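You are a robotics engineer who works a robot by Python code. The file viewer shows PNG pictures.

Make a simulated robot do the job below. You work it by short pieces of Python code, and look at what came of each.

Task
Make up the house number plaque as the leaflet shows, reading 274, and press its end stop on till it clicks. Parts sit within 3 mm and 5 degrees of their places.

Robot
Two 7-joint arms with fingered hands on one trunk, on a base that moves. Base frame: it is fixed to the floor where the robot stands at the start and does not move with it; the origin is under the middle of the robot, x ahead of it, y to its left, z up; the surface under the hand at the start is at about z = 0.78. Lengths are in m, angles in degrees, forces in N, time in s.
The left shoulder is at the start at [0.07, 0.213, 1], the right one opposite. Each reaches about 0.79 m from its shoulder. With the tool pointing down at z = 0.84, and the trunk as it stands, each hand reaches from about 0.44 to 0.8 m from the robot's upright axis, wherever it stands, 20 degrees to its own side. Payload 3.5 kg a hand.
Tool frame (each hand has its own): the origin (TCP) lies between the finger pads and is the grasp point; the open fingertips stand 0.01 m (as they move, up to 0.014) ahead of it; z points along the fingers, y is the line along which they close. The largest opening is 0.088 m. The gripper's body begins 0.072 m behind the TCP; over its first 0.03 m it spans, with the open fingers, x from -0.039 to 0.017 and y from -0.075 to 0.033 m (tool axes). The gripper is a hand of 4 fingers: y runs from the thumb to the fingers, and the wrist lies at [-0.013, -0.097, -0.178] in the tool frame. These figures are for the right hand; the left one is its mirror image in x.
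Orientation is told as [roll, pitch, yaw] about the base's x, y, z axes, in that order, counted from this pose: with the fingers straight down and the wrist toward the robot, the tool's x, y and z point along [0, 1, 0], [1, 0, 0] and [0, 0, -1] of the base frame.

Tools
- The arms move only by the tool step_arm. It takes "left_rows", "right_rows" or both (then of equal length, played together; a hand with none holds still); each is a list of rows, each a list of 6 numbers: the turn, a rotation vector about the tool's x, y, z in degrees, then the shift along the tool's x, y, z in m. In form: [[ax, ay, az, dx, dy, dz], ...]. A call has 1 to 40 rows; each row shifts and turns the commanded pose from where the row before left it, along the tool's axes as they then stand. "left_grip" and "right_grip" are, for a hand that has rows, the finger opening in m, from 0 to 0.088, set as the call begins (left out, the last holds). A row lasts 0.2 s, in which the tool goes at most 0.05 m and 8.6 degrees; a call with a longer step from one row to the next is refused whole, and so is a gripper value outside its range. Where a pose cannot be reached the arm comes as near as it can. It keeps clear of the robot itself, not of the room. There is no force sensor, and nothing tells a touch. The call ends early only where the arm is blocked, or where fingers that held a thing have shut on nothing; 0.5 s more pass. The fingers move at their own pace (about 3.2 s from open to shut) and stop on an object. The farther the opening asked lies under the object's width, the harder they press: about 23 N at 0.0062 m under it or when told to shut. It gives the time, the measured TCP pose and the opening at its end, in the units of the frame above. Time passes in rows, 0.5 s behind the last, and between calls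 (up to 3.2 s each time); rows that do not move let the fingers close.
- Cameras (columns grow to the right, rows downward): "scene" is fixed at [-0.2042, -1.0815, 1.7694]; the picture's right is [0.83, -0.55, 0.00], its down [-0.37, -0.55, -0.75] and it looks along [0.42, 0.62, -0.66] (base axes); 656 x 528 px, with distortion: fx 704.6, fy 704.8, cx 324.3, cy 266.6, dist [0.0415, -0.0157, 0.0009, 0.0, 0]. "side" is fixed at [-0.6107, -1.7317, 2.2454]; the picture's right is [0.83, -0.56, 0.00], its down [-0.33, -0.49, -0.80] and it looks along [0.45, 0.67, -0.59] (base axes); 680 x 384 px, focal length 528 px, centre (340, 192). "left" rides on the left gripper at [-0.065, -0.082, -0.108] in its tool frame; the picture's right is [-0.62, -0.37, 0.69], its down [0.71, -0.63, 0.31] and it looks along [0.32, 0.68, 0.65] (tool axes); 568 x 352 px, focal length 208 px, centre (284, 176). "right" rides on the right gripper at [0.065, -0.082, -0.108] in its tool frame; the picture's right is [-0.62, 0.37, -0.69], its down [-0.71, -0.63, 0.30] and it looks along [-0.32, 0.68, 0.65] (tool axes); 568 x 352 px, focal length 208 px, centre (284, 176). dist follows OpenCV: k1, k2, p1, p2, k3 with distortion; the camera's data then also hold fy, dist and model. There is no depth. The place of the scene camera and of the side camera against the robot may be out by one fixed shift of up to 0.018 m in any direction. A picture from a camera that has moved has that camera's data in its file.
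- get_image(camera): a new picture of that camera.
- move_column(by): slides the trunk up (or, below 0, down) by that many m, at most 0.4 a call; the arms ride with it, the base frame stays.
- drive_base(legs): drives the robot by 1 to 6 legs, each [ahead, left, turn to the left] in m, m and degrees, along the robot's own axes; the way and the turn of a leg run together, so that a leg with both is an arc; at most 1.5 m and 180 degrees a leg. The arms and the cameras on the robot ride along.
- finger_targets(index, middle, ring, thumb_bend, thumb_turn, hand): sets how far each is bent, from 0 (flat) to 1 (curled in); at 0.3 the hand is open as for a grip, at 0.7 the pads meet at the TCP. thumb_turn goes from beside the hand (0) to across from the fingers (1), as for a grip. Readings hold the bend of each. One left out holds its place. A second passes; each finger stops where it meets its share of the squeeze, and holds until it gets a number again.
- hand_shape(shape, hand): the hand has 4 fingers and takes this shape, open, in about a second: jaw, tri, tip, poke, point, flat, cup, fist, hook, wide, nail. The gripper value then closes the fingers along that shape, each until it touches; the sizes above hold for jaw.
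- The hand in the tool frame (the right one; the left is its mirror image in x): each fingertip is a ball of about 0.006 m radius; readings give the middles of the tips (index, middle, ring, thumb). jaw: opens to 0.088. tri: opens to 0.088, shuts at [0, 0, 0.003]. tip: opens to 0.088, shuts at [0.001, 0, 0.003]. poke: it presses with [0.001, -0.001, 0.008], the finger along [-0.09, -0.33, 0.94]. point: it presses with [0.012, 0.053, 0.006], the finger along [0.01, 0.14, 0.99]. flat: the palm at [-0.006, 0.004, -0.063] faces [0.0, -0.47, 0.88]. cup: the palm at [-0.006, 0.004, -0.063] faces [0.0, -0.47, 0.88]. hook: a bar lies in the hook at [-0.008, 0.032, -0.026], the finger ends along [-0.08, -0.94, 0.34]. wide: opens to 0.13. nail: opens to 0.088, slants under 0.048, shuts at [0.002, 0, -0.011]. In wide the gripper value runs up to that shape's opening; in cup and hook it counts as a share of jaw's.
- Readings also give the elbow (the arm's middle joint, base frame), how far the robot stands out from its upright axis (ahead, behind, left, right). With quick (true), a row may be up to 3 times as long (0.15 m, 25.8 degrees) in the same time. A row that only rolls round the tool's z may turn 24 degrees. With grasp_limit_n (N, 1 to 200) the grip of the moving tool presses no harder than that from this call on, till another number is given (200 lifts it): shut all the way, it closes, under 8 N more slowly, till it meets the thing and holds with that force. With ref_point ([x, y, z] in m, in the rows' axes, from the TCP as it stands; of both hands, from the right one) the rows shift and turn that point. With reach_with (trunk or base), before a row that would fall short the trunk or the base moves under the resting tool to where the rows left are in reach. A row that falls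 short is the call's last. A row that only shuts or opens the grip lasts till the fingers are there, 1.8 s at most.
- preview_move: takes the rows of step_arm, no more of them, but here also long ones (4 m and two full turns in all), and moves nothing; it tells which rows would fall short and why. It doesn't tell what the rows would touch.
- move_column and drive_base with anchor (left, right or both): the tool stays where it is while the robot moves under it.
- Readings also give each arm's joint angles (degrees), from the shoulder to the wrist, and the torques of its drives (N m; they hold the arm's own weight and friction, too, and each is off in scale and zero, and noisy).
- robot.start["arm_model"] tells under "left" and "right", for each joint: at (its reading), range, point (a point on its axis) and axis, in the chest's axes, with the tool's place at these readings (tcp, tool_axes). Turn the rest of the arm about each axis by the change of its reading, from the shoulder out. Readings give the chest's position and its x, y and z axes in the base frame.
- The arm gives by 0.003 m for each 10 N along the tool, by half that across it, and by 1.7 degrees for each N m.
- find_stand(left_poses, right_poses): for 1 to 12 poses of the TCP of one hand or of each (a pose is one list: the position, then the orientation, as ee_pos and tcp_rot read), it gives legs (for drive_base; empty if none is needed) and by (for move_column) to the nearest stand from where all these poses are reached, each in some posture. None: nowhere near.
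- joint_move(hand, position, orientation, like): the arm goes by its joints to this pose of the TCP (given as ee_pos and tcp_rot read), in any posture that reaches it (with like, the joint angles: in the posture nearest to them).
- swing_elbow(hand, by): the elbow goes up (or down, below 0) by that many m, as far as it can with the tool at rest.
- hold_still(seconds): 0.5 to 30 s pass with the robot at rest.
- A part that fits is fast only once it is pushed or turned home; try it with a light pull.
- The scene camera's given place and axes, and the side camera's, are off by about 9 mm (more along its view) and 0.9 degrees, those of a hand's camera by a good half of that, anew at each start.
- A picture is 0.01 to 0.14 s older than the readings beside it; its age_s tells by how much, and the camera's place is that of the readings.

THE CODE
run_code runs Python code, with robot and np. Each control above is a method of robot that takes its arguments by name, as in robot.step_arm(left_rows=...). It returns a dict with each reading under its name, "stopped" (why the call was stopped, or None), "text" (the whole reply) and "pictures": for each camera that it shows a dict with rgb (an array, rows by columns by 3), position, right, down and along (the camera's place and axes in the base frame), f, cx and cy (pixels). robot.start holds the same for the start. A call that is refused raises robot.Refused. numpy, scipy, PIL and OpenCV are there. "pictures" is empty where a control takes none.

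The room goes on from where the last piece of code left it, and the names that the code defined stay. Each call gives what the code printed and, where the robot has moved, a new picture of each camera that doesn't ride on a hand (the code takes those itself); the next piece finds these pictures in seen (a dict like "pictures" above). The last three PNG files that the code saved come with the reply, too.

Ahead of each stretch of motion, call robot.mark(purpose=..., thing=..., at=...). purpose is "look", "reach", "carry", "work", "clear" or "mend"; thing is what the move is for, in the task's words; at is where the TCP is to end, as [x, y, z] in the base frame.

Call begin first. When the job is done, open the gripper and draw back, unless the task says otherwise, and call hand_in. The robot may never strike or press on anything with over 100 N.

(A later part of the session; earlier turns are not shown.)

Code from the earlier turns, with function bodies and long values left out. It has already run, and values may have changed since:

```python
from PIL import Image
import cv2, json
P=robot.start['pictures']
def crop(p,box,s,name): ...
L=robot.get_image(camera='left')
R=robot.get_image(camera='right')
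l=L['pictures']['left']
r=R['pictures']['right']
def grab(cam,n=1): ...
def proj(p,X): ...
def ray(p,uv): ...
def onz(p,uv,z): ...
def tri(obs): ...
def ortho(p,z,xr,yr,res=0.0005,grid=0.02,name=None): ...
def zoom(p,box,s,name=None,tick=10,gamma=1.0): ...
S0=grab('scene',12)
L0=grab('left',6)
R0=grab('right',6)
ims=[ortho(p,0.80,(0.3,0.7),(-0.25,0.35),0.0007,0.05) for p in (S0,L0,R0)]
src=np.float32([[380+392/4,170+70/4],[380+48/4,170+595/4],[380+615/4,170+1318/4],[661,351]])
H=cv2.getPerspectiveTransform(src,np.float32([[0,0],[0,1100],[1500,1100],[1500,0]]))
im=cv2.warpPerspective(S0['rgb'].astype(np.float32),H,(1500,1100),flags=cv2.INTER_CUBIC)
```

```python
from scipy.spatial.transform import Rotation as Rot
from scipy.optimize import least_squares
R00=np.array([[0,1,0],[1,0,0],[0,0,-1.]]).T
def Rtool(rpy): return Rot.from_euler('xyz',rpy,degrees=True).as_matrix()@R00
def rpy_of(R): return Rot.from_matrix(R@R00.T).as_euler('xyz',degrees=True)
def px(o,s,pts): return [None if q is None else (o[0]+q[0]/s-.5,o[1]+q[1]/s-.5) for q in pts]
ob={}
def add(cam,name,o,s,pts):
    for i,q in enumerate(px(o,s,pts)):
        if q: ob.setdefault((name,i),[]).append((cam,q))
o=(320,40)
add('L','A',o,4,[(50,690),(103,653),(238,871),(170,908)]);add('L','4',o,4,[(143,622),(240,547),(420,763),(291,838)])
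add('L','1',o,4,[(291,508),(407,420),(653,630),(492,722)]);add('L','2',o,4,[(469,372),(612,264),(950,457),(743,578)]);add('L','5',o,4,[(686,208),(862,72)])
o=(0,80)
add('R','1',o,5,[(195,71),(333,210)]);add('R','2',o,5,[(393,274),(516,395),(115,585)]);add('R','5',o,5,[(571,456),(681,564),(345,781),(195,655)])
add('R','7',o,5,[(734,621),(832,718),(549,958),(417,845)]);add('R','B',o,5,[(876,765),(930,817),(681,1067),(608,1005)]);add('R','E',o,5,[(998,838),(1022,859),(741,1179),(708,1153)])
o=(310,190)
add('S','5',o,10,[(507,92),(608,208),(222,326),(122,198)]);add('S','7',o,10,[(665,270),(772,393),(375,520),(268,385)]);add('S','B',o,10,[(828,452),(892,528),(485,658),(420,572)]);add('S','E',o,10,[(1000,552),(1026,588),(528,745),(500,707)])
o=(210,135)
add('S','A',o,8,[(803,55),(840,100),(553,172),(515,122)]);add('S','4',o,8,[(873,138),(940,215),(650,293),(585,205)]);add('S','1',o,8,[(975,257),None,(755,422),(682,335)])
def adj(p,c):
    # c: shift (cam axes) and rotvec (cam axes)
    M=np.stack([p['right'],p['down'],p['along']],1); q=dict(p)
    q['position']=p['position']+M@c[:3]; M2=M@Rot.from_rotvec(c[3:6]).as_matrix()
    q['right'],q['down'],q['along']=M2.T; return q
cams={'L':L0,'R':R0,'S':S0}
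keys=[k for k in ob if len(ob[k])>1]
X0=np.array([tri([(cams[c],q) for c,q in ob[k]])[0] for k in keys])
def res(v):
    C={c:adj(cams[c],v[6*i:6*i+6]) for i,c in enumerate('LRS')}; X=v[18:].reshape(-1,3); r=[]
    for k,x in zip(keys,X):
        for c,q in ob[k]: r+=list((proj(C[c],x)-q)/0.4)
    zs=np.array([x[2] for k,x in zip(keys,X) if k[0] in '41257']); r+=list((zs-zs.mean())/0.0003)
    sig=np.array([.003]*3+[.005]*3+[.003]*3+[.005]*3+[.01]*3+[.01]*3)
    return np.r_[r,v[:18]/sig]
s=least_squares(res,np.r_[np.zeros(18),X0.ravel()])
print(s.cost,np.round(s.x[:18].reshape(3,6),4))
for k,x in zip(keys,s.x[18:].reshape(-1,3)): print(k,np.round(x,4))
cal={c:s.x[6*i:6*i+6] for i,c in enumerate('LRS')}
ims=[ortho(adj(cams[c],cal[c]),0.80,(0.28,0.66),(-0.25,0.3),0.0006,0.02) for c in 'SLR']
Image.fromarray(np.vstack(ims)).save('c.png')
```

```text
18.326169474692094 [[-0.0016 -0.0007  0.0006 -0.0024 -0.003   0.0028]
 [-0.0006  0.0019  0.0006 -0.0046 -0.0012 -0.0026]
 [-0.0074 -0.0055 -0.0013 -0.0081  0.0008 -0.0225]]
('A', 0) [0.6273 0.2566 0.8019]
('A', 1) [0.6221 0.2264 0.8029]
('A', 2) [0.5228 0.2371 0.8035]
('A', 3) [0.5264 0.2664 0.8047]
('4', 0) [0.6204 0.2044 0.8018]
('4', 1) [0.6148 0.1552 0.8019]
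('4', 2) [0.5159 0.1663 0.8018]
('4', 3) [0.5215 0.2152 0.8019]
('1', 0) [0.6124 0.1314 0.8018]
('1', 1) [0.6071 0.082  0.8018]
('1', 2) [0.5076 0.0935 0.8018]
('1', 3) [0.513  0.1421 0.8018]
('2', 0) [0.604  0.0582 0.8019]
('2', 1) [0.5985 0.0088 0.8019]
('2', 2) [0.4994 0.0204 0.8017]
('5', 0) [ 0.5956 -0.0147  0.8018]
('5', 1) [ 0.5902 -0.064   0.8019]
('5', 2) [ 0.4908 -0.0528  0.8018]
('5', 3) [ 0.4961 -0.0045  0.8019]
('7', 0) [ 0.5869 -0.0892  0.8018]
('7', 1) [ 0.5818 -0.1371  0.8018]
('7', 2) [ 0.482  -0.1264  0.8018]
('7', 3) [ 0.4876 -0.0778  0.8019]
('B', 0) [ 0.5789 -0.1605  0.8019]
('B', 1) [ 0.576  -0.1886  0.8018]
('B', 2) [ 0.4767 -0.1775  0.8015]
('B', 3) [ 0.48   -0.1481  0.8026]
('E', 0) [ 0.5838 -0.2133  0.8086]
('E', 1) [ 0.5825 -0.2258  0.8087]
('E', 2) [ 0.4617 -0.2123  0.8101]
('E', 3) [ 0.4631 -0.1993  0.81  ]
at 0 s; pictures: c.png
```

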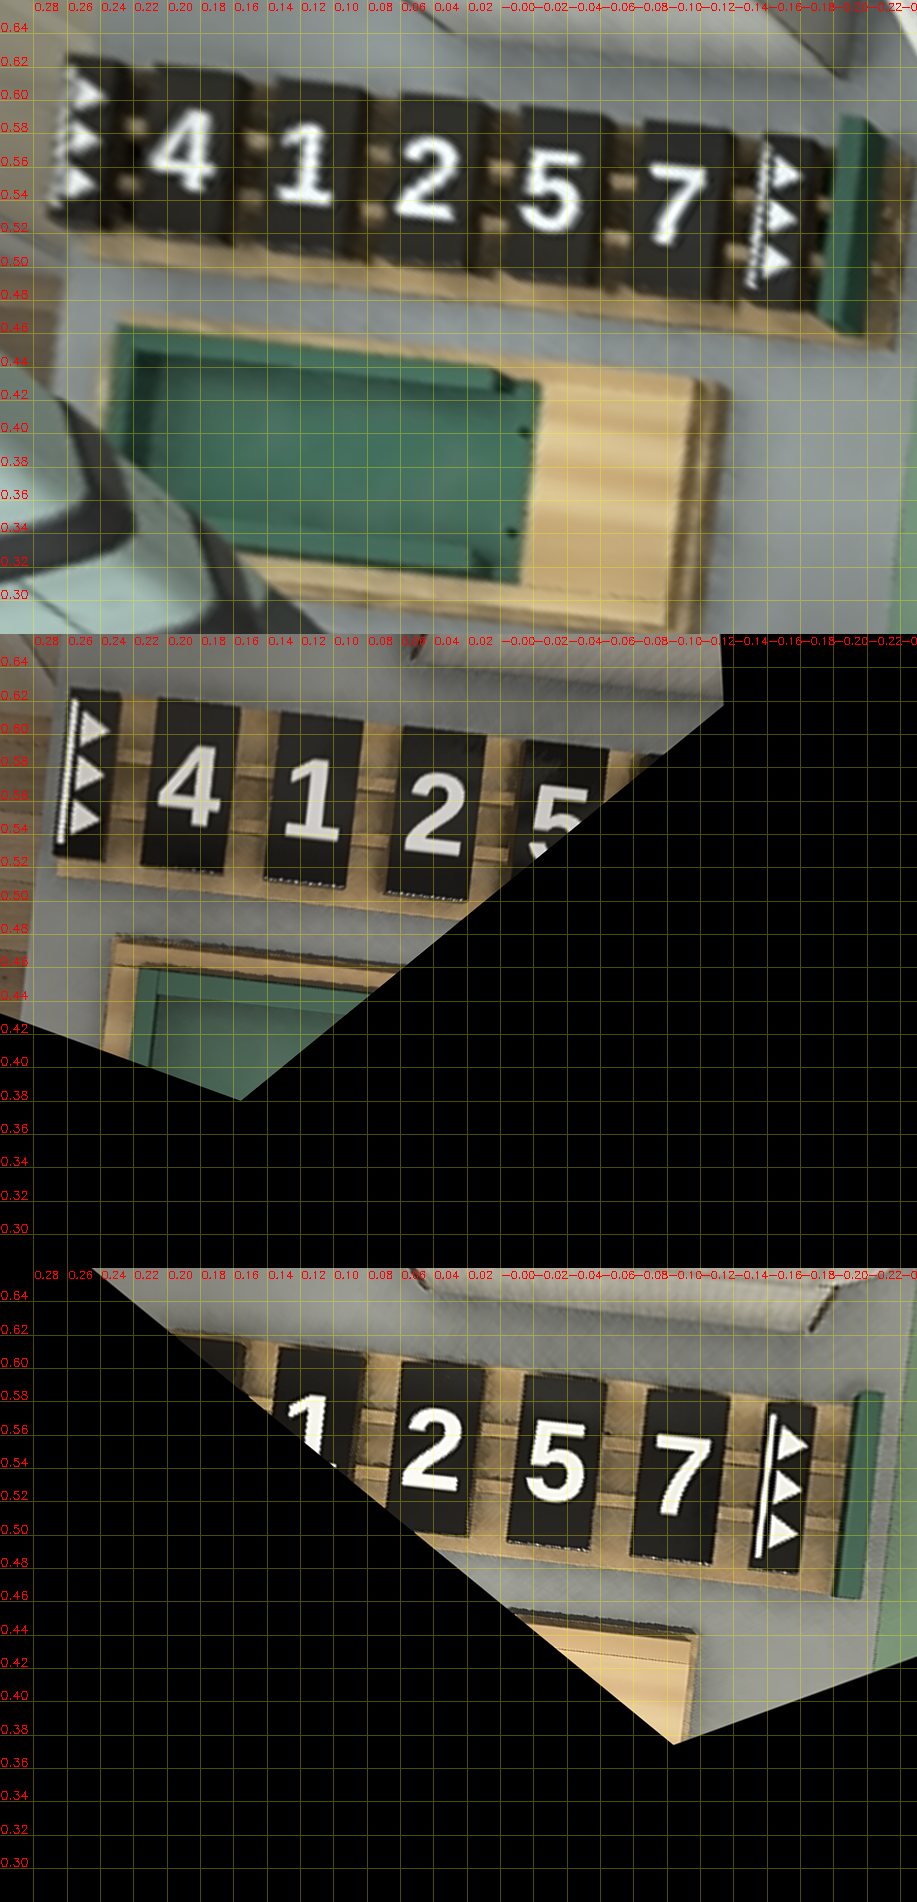

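```python
Sc,Lc,Rc=[adj(cams[c],cal[c]) for c in 'SLR']
# box lid points
print('lid top right',tri([(Sc,(428,138)),(Rc,(274,187))]))
print('lid hinge r',tri([(Sc,(420,217)),(Rc,(213,218))]))
print('lid hinge l',tri([(Sc,(366.5,163)),(Rc,(116,112)),(Lc,(406,95))]))
print('tray far-left top',tri([(Sc,px((210,135),8,[(407,246)])[0]),(Lc,px((320,40),4,[(438,1017)])[0])]))
print('tray inner',tri([(Sc,px((210,135),8,[(377,277)])[0]),(Lc,px((320,40),4,[(515,1054)])[0])]))
print('apron far corner',tri([(Sc,px((210,135),8,[(925,900)])[0]),(Rc,px((0,80),5,[(337,1095)])[0])]))
for n,q,z in [('hole n',(423,793),.796),('hole f',(628,736),.796),('floor n',(332,839),.796),('floor f',(735,717),.796),('lip n out',(305,770),.81),('lip n in',(350,758),.81),('lip f in',(668,665),.81),('lip f out',(711,655),.81)]:
    print(n,np.round(onz(Sc,px((210,135),8,[q])[0],z),4))
zoom(S0,(340,50,500,250),5,'a.png',tick=20)
zoom(R0,(80,0,340,250),4,'b.png',tick=20)
am=robot.start['arm_model']
def fk(h,q,pts=False):
    m=am[h]; R=np.eye(3); t=np.zeros(3); out=[]
    for a,p0,ax,qq in zip(m['at'],m['point'],m['axis'],q):
        p0=np.array(p0); ax=np.array(ax)/np.linalg.norm(ax); out.append(R@p0+t)
        Rj=Rot.from_rotvec(ax*np.radians(qq-a)).as_matrix()
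        t=t+R@(p0-Rj@p0); R=R@Rj
    if pts: return np.array(out)
    return R@np.array(m['tcp'])+t, R@np.array(m['tool_axes']).T
def ik(h,pos,R,chest=(0.003,0,0.997),n=12,seed=0):
    m=am[h]; lo,hi=np.array(m['range']).T; rng=np.random.default_rng(seed); best=[]
    def f(q):
        p,Rr=fk(h,q); return np.r_[(p+chest-pos)*1000,Rot.from_matrix(Rr@R.T).as_rotvec()*300,0.3*((q-(lo+hi)/2)/((hi-lo)/2))**5]
    for i in range(n):
        s=least_squares(f,np.clip(m['at'],lo+1,hi-1) if i==0 else rng.uniform(lo,hi),bounds=(lo,hi),max_nfev=60)
        best.append((s.cost,s.x))
    best.sort(key=lambda a:a[0]); return round(best[0][0],3),np.round(best[0][1])
Y=83.6
for n,pos,yaw in [('A',(.575,.247,.805),Y),('4',(.568,.185,.805),Y),('2',(.552,.039,.805),Y),('B',(.528,-.169,.805),Y),('Brev',(.528,-.169,.805),Y-180),('E',(.523,-.213,.81),Y),('apron',(.365,-.03,.805),Y),('deep',(.395,.2,.805),Y)]:
    print(n,ik('right',np.array(pos),Rtool([0,0,yaw]),n=4),robot.find_stand(right_poses=[list(pos)+[0,0,yaw]])['text'])
```

```text
lid top right (array([ 0.63026219, -0.17658997,  1.03647974]), [array([-0.4,  0.5]), array([ 0.7, -0.5])])
lid hinge r (array([ 0.62727112, -0.18832648,  0.84923468]), [array([-0.2,  0.1]), array([ 0.2, -0.1])])
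lid hinge l (array([0.65415132, 0.04723736, 0.84630177]), [array([-0.2, -0.6]), array([1.5, 0.6]), array([0.3, 1.1])])
tray far-left top (array([0.45888167, 0.21346222, 0.81149117]), [array([0.2, 0. ]), array([0.1, 0.5])])
tray inner (array([0.44346827, 0.20376414, 0.81116144]), [array([0.3, 0. ]), array([0.2, 0.8])])
apron far corner (array([ 0.43527632, -0.11288177,  0.79627009]), [array([0., 0.]), array([-0.,  0.])])
hole n [ 0.343  -0.0022  0.796 ]
hole f [ 0.4035 -0.01    0.796 ]
floor n [ 0.3124 -0.0065  0.796 ]
floor f [ 0.4333 -0.0184  0.796 ]
lip n out [0.3127 0.0079 0.81  ]
lip n in [0.3255 0.006  0.81  ]
lip f in [ 0.4204 -0.0039  0.81  ]
lip f out [ 0.4329 -0.0063  0.81  ]
A (np.float64(830.079), array([103., -23.,  49.,  35.,  14., -43., -70.])) legs: [[0.075, 0.075, 0.0], [0.0, 0.0, 15.0]]
by: 0.0
4 (np.float64(0.042), array([102., -22.,  40.,  31.,   5., -52., -64.])) legs: [[0.15, 0.0, 0.0]]
by: 0.0
2 (np.float64(0.0), array([108.,  11.,  64.,  70.,  33., -34., -94.])) legs: [[0.075, 0.0, 0.0]]
by: 0.0
B (np.float64(0.001), array([ 120.,   39.,   46.,   87.,   28.,  -42., -107.])) legs: []
by: 0.0
Brev (np.float64(0.03), array([123., -18.,  20.,  72.,  69., -50.,  68.])) legs: []
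by: 0.0
E (np.float64(0.001), array([132.,  30.,  13.,  87., -11., -48., -89.])) legs: []
by: 0.0
apron (np.float64(0.003), array([116.,  39.,  67., 128.,  36.,  -8., -81.])) legs: []
by: 0.0
deep (np.float64(0.004), array([103.,  -4.,  83.,  87.,  45.,  -6., -75.])) legs: []
by: 0.0
at 0 s; pictures: scene, side, a.png, b.png
```

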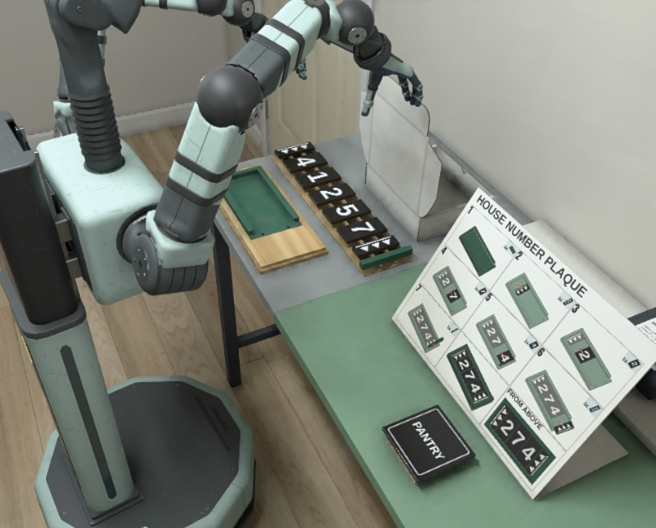

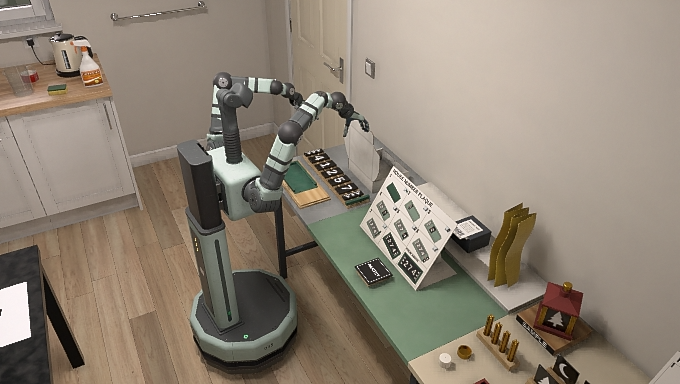

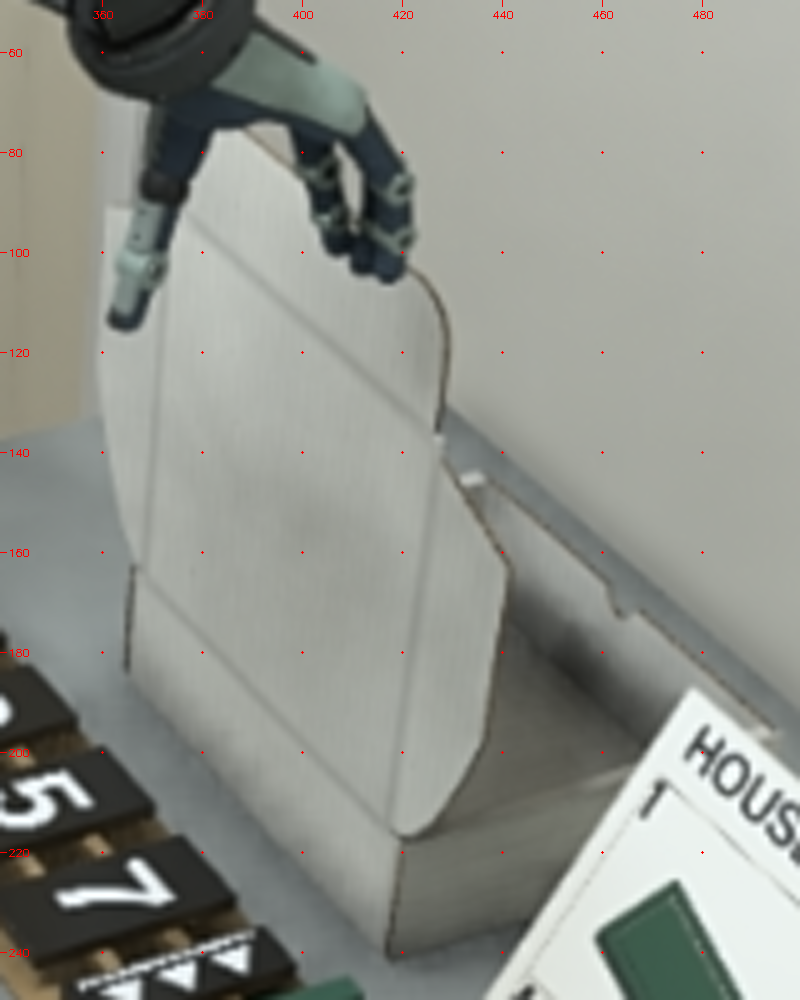

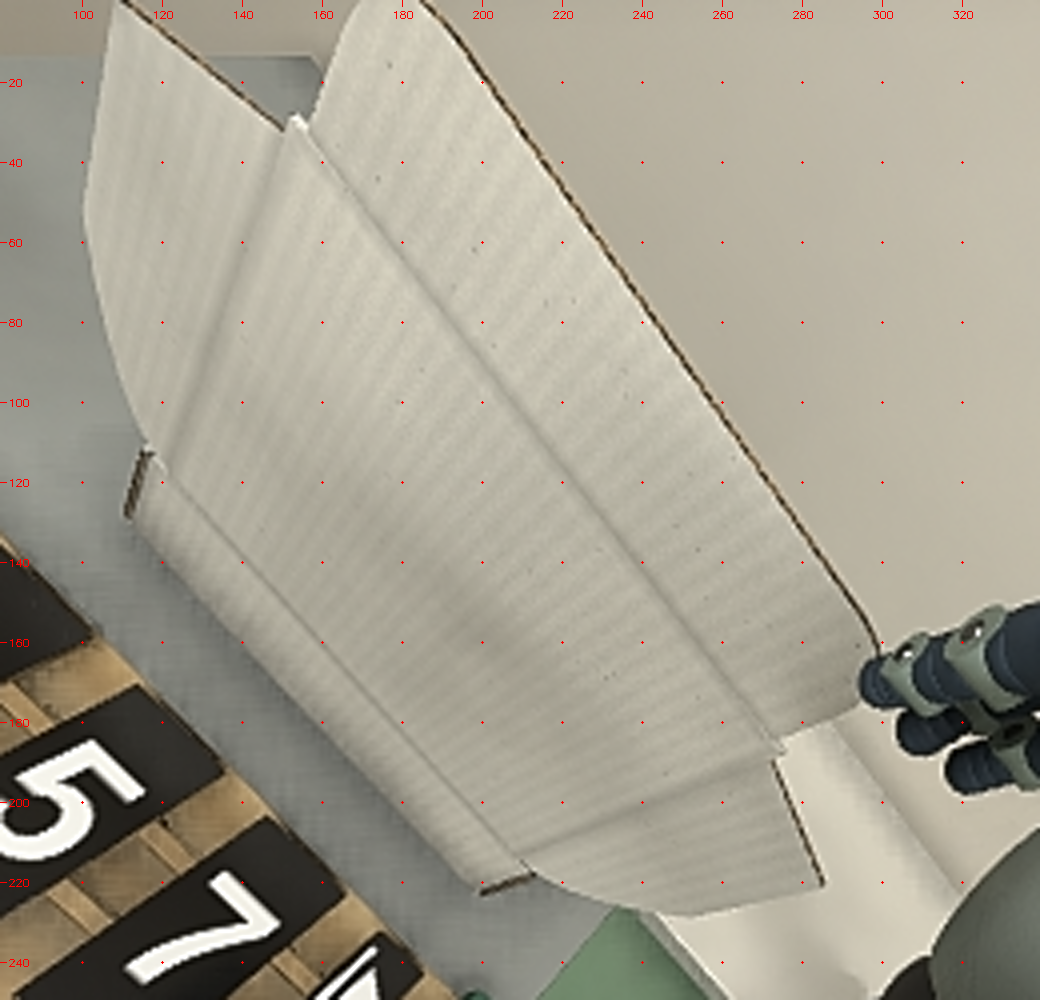

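```python
print('leaflet TL',tri([(Sc,(477.8,187)),(Rc,(354,297))]))
print('leaflet BL',onz(Sc,(392,319),0.782),'BR',onz(Sc,(533.5,499),0.782))
from scipy.spatial.transform import Slerp
from scipy.interpolate import CubicSpline, PchipInterpolator
cmd={h:[np.array(robot.start[h+'_ee_pos']),Rtool(robot.start[h+'_tcp_rot'])] for h in('left','right')}
last=robot.start
def rows_for(h,poses):
    p,R=cmd[h]; rows=[]
    for p2,R2 in poses:
        rows.append([float(a) for a in np.r_[Rot.from_matrix(R.T@R2).as_rotvec(degrees=True),R.T@(p2-p)]]); p,R=p2,R2
    return rows
def line(h,pos,rpy=None,n=None,v=0.02,w=6,ease=True,start=None):
    p,R=start or cmd[h]; pos=np.array(pos,float); R2=R if rpy is None else (Rtool(rpy) if np.ndim(rpy)==1 else rpy)
    ang=np.degrees(Rot.from_matrix(R.T@R2).magnitude())
    n=n or max(1,int(np.ceil(max(np.linalg.norm(pos-p)/v,ang/w))))
    t=np.arange(1,n+1)/n
    if ease and n>3: t=0.5*t+0.5*(3*t*t-2*t**3)
    sl=Slerp([0,1],Rot.from_matrix([R,R2]))
    return [(p+(pos-p)*a,sl(min(a,1)).as_matrix()) for a in t]
def spline(h,way,ns):
    # way: list of [x,y,z,roll,pitch,yaw]; ns rows for each leg
    p,R=cmd[h]; e=rpy_of(R); W=np.array([np.r_[p,e]]+[list(w) for w in way],float); T=np.r_[0,np.cumsum(ns)]
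    f=PchipInterpolator(np.r_[-1,T,T[-1]+1],np.vstack([W[0],W,W[-1]]))
    return [(f(t)[:3],Rtool(f(t)[3:])) for t in range(1,T[-1]+1)]
def show(h,r):
    print('t',r['time'],'stopped',r['stopped'],'| pos',r[h+'_ee_pos'],'rot',r[h+'_tcp_rot'],'open',r[h+'_opening'])
    print('  cmd',np.round(cmd[h][0],4),np.round(rpy_of(cmd[h][1]),2),'err mm',np.round((r[h+'_ee_pos']-cmd[h][0])*1000,1))
    print('  tips',r[h+'_fingertips'],'bend',r[h+'_bend']); print('  q',r[h+'_joint angles'],'tau',r[h+'_joint torques'],'chest',r['chest position'])
def go(h,poses,grip=None,**kw):
    global last
    a={h+'_rows':rows_for(h,poses)}
    if grip is not None: a[h+'_grip']=grip
    r=robot.step_arm(**a,**kw); cmd[h]=list(poses[-1]); last=r; show(h,r)
    if r['stopped']: print(r['text'])
    return r
def prev(h,poses):
    rw=np.array(rows_for(h,poses)); print('max step',np.linalg.norm(rw[:,:3],axis=1).max().round(1),np.linalg.norm(rw[:,3:],axis=1).max().round(3),len(rw))
    print(robot.preview_move(**{h+'_rows':rw.tolist()})['text'])
path=spline('right',[[.505,-.16,.98,0,0,50],[.524,-.169,.86,0,0,Y]],[10,8])
prev('right',path)
prev('right',[(np.array(p),Rtool([0,0,Y])) for p in [(.524,-.169,.86),(.524,-.169,.808),(.524,-.169,.84),(.365,-.04,.84),(.365,-.04,.81),(.38,.08,.81),(.39,.15,.81),(.395,.2,.81),(.395,.19,.85),(.55,.04,.85),(.55,.04,.808)]])
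```

```text
leaflet TL (array([ 0.58722807, -0.36731659,  1.05086455]), [array([ 0., -0.]), array([-0.,  0.])])
leaflet BL [ 0.43748364 -0.3504625   0.782     ] BR [ 0.39105937 -0.77370289  0.782     ]
max step 6.7 0.02 18
every row is in reach
right fingertips at the last pose, as now bent (base frame): [[0.524, -0.121, 0.859], [0.538, -0.122, 0.858], [0.552, -0.123, 0.861], [0.517, -0.22, 0.86]]
max step 83.5 0.261 11
every row is in reach
right fingertips at the last pose, as now bent (base frame): [[0.55, 0.088, 0.807], [0.564, 0.087, 0.806], [0.578, 0.086, 0.809], [0.544, -0.011, 0.808]]
at 0 s; pictures: scene, side
```

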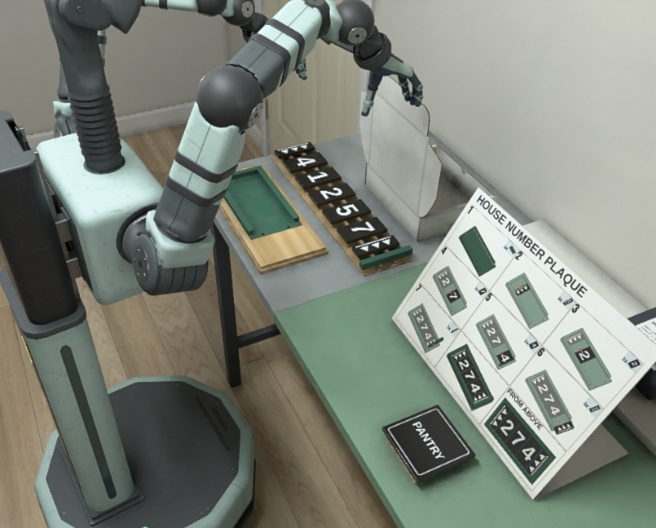

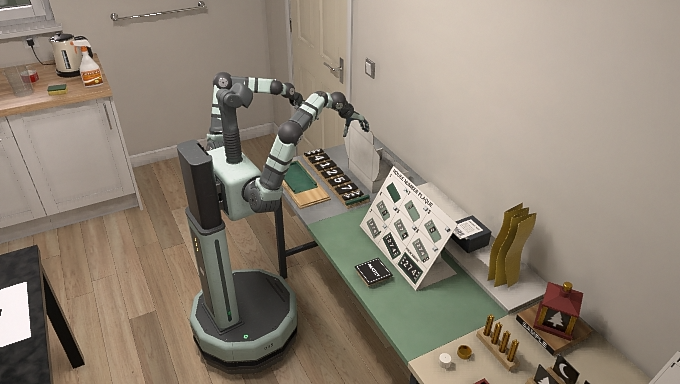

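```python
robot.mark(purpose='reach',thing='first border tile',at=[0.524,-0.169,0.806])
views=[]
def snap(h,tag,r=None,n=3):
    p=grab(h,n); p['tag']=tag; p['hand']=h; r=r or last
    p['tcp']=np.array(r[h+'_ee_pos']); p['Rt']=Rtool(r[h+'_tcp_rot']); p['tips']=np.array(r[h+'_fingertips']); p['cmd']=[cmd[h][0].copy(),cmd[h][1].copy()]
    V[tag]=p; return p
V={}
snap('right','R0',robot.start); snap('left','L0',robot.start)
go('right',path[:10],grip=0.043)
p=snap('right','R1'); zoom(p,(0,0,568,352),2.5,'a.png',tick=20,gamma=0.8);
```

```text
t 3.0 stopped None | pos [0.5045, -0.1617, 0.9808] rot [-0.1, -0.3, 49.7] open 0.0429
  cmd [ 0.505 -0.16   0.98 ] [ 0.  0. 50.] err mm [-0.5 -1.7  0.8]
  tips [[0.0049, 0.0272, 0.0024], [-0.0086, 0.0262, 0.0021], [-0.0233, 0.0275, 0.0007], [0.0002, -0.0279, 0.0025]] bend [0.51, 0.51, 0.5, 0.51, 1.0]
  q [156.6, 34.9, 31.9, 102.5, 22.9, -35.8, -59.1] tau [10.22, -3.09, 3.93, -4.49, -0.86, 0.18, 0.13] chest [0.0021, 0.0008, 0.9993]
at 3 s; pictures: scene, side, a.png
```

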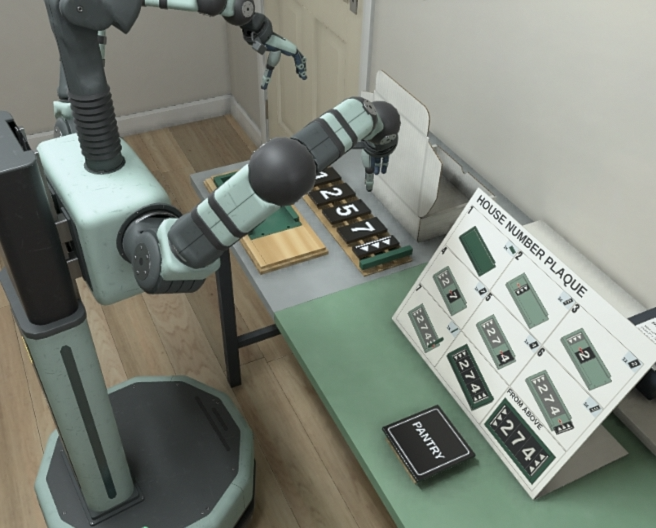

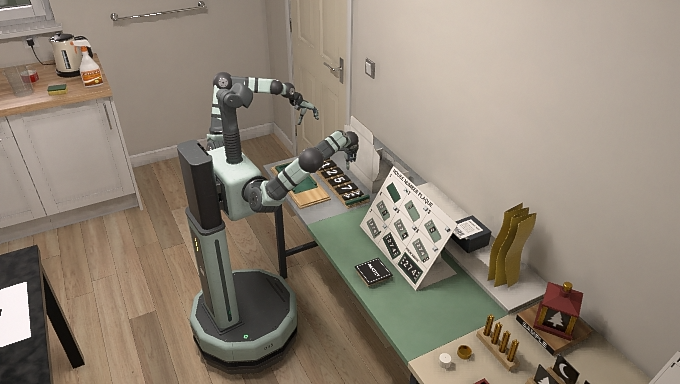

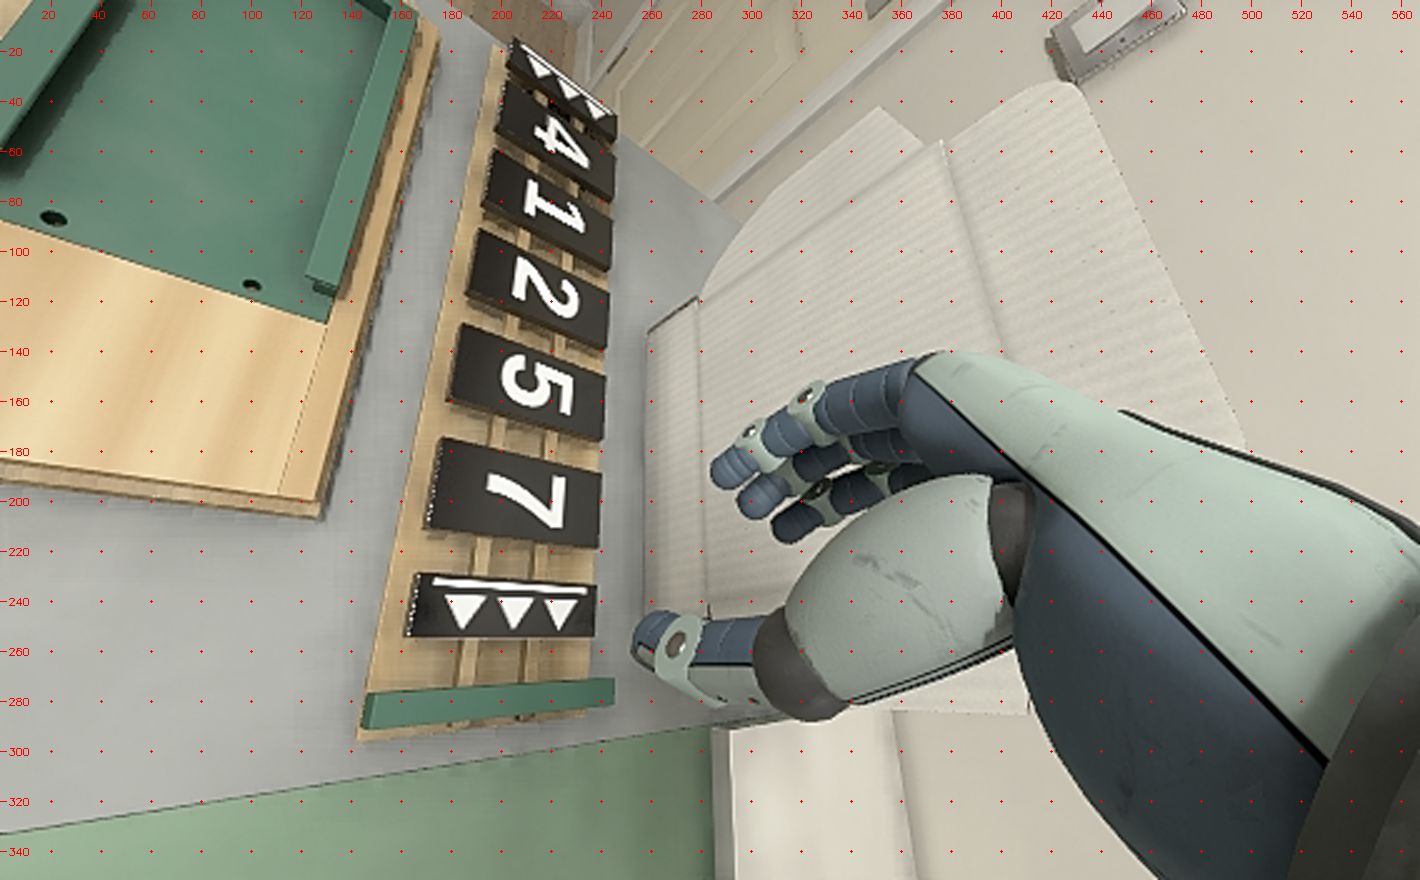

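```python
S1=grab('scene',6)
go('right',line('right',[.524,-.169,.845],[0,0,Y],n=8))
p=snap('right','R2'); zoom(p,(0,0,568,352),2.5,'a.png',tick=20,gamma=0.8)
zoom(V['R1'],(0,40,160,150),8,'b.png',gamma=0.7)
for k in ('R0','R1','R2'):
    p=V[k]; M=np.stack([p['right'],p['down'],p['along']],1)
    print(k,np.round(p['Rt'].T@(p['position']-p['tcp']),4),np.round(Rot.from_matrix(p['Rt'].T@M).as_rotvec(degrees=True),2))
```

```text
t 5.1 stopped None | pos [0.5237, -0.1709, 0.8445] rot [0.0, -0.2, 83.6] open 0.0429
  cmd [ 0.524 -0.169  0.845] [ 0.   0.  83.6] err mm [-0.3 -1.9 -0.5]
  tips [[0.0049, 0.0272, 0.0024], [-0.0086, 0.0262, 0.0021], [-0.0233, 0.0275, 0.0007], [0.0002, -0.0279, 0.0025]] bend [0.51, 0.51, 0.5, 0.51, 1.0]
  q [133.6, 31.9, 25.7, 90.4, 4.4, -47.3, -91.0] tau [13.05, -2.58, 4.12, -3.41, -0.95, -0.06, 0.19] chest [0.0024, 0.0009, 0.9993]
R0 [ 0.0657 -0.0831 -0.1099] [-45.02  43.78 128.59]
R1 [ 0.0644 -0.0829 -0.108 ] [-45.01  43.78 128.31]
R2 [ 0.0657 -0.0822 -0.1098] [-44.99  43.48 128.51]
at 5 s; pictures: scene, side, a.png, b.png
```

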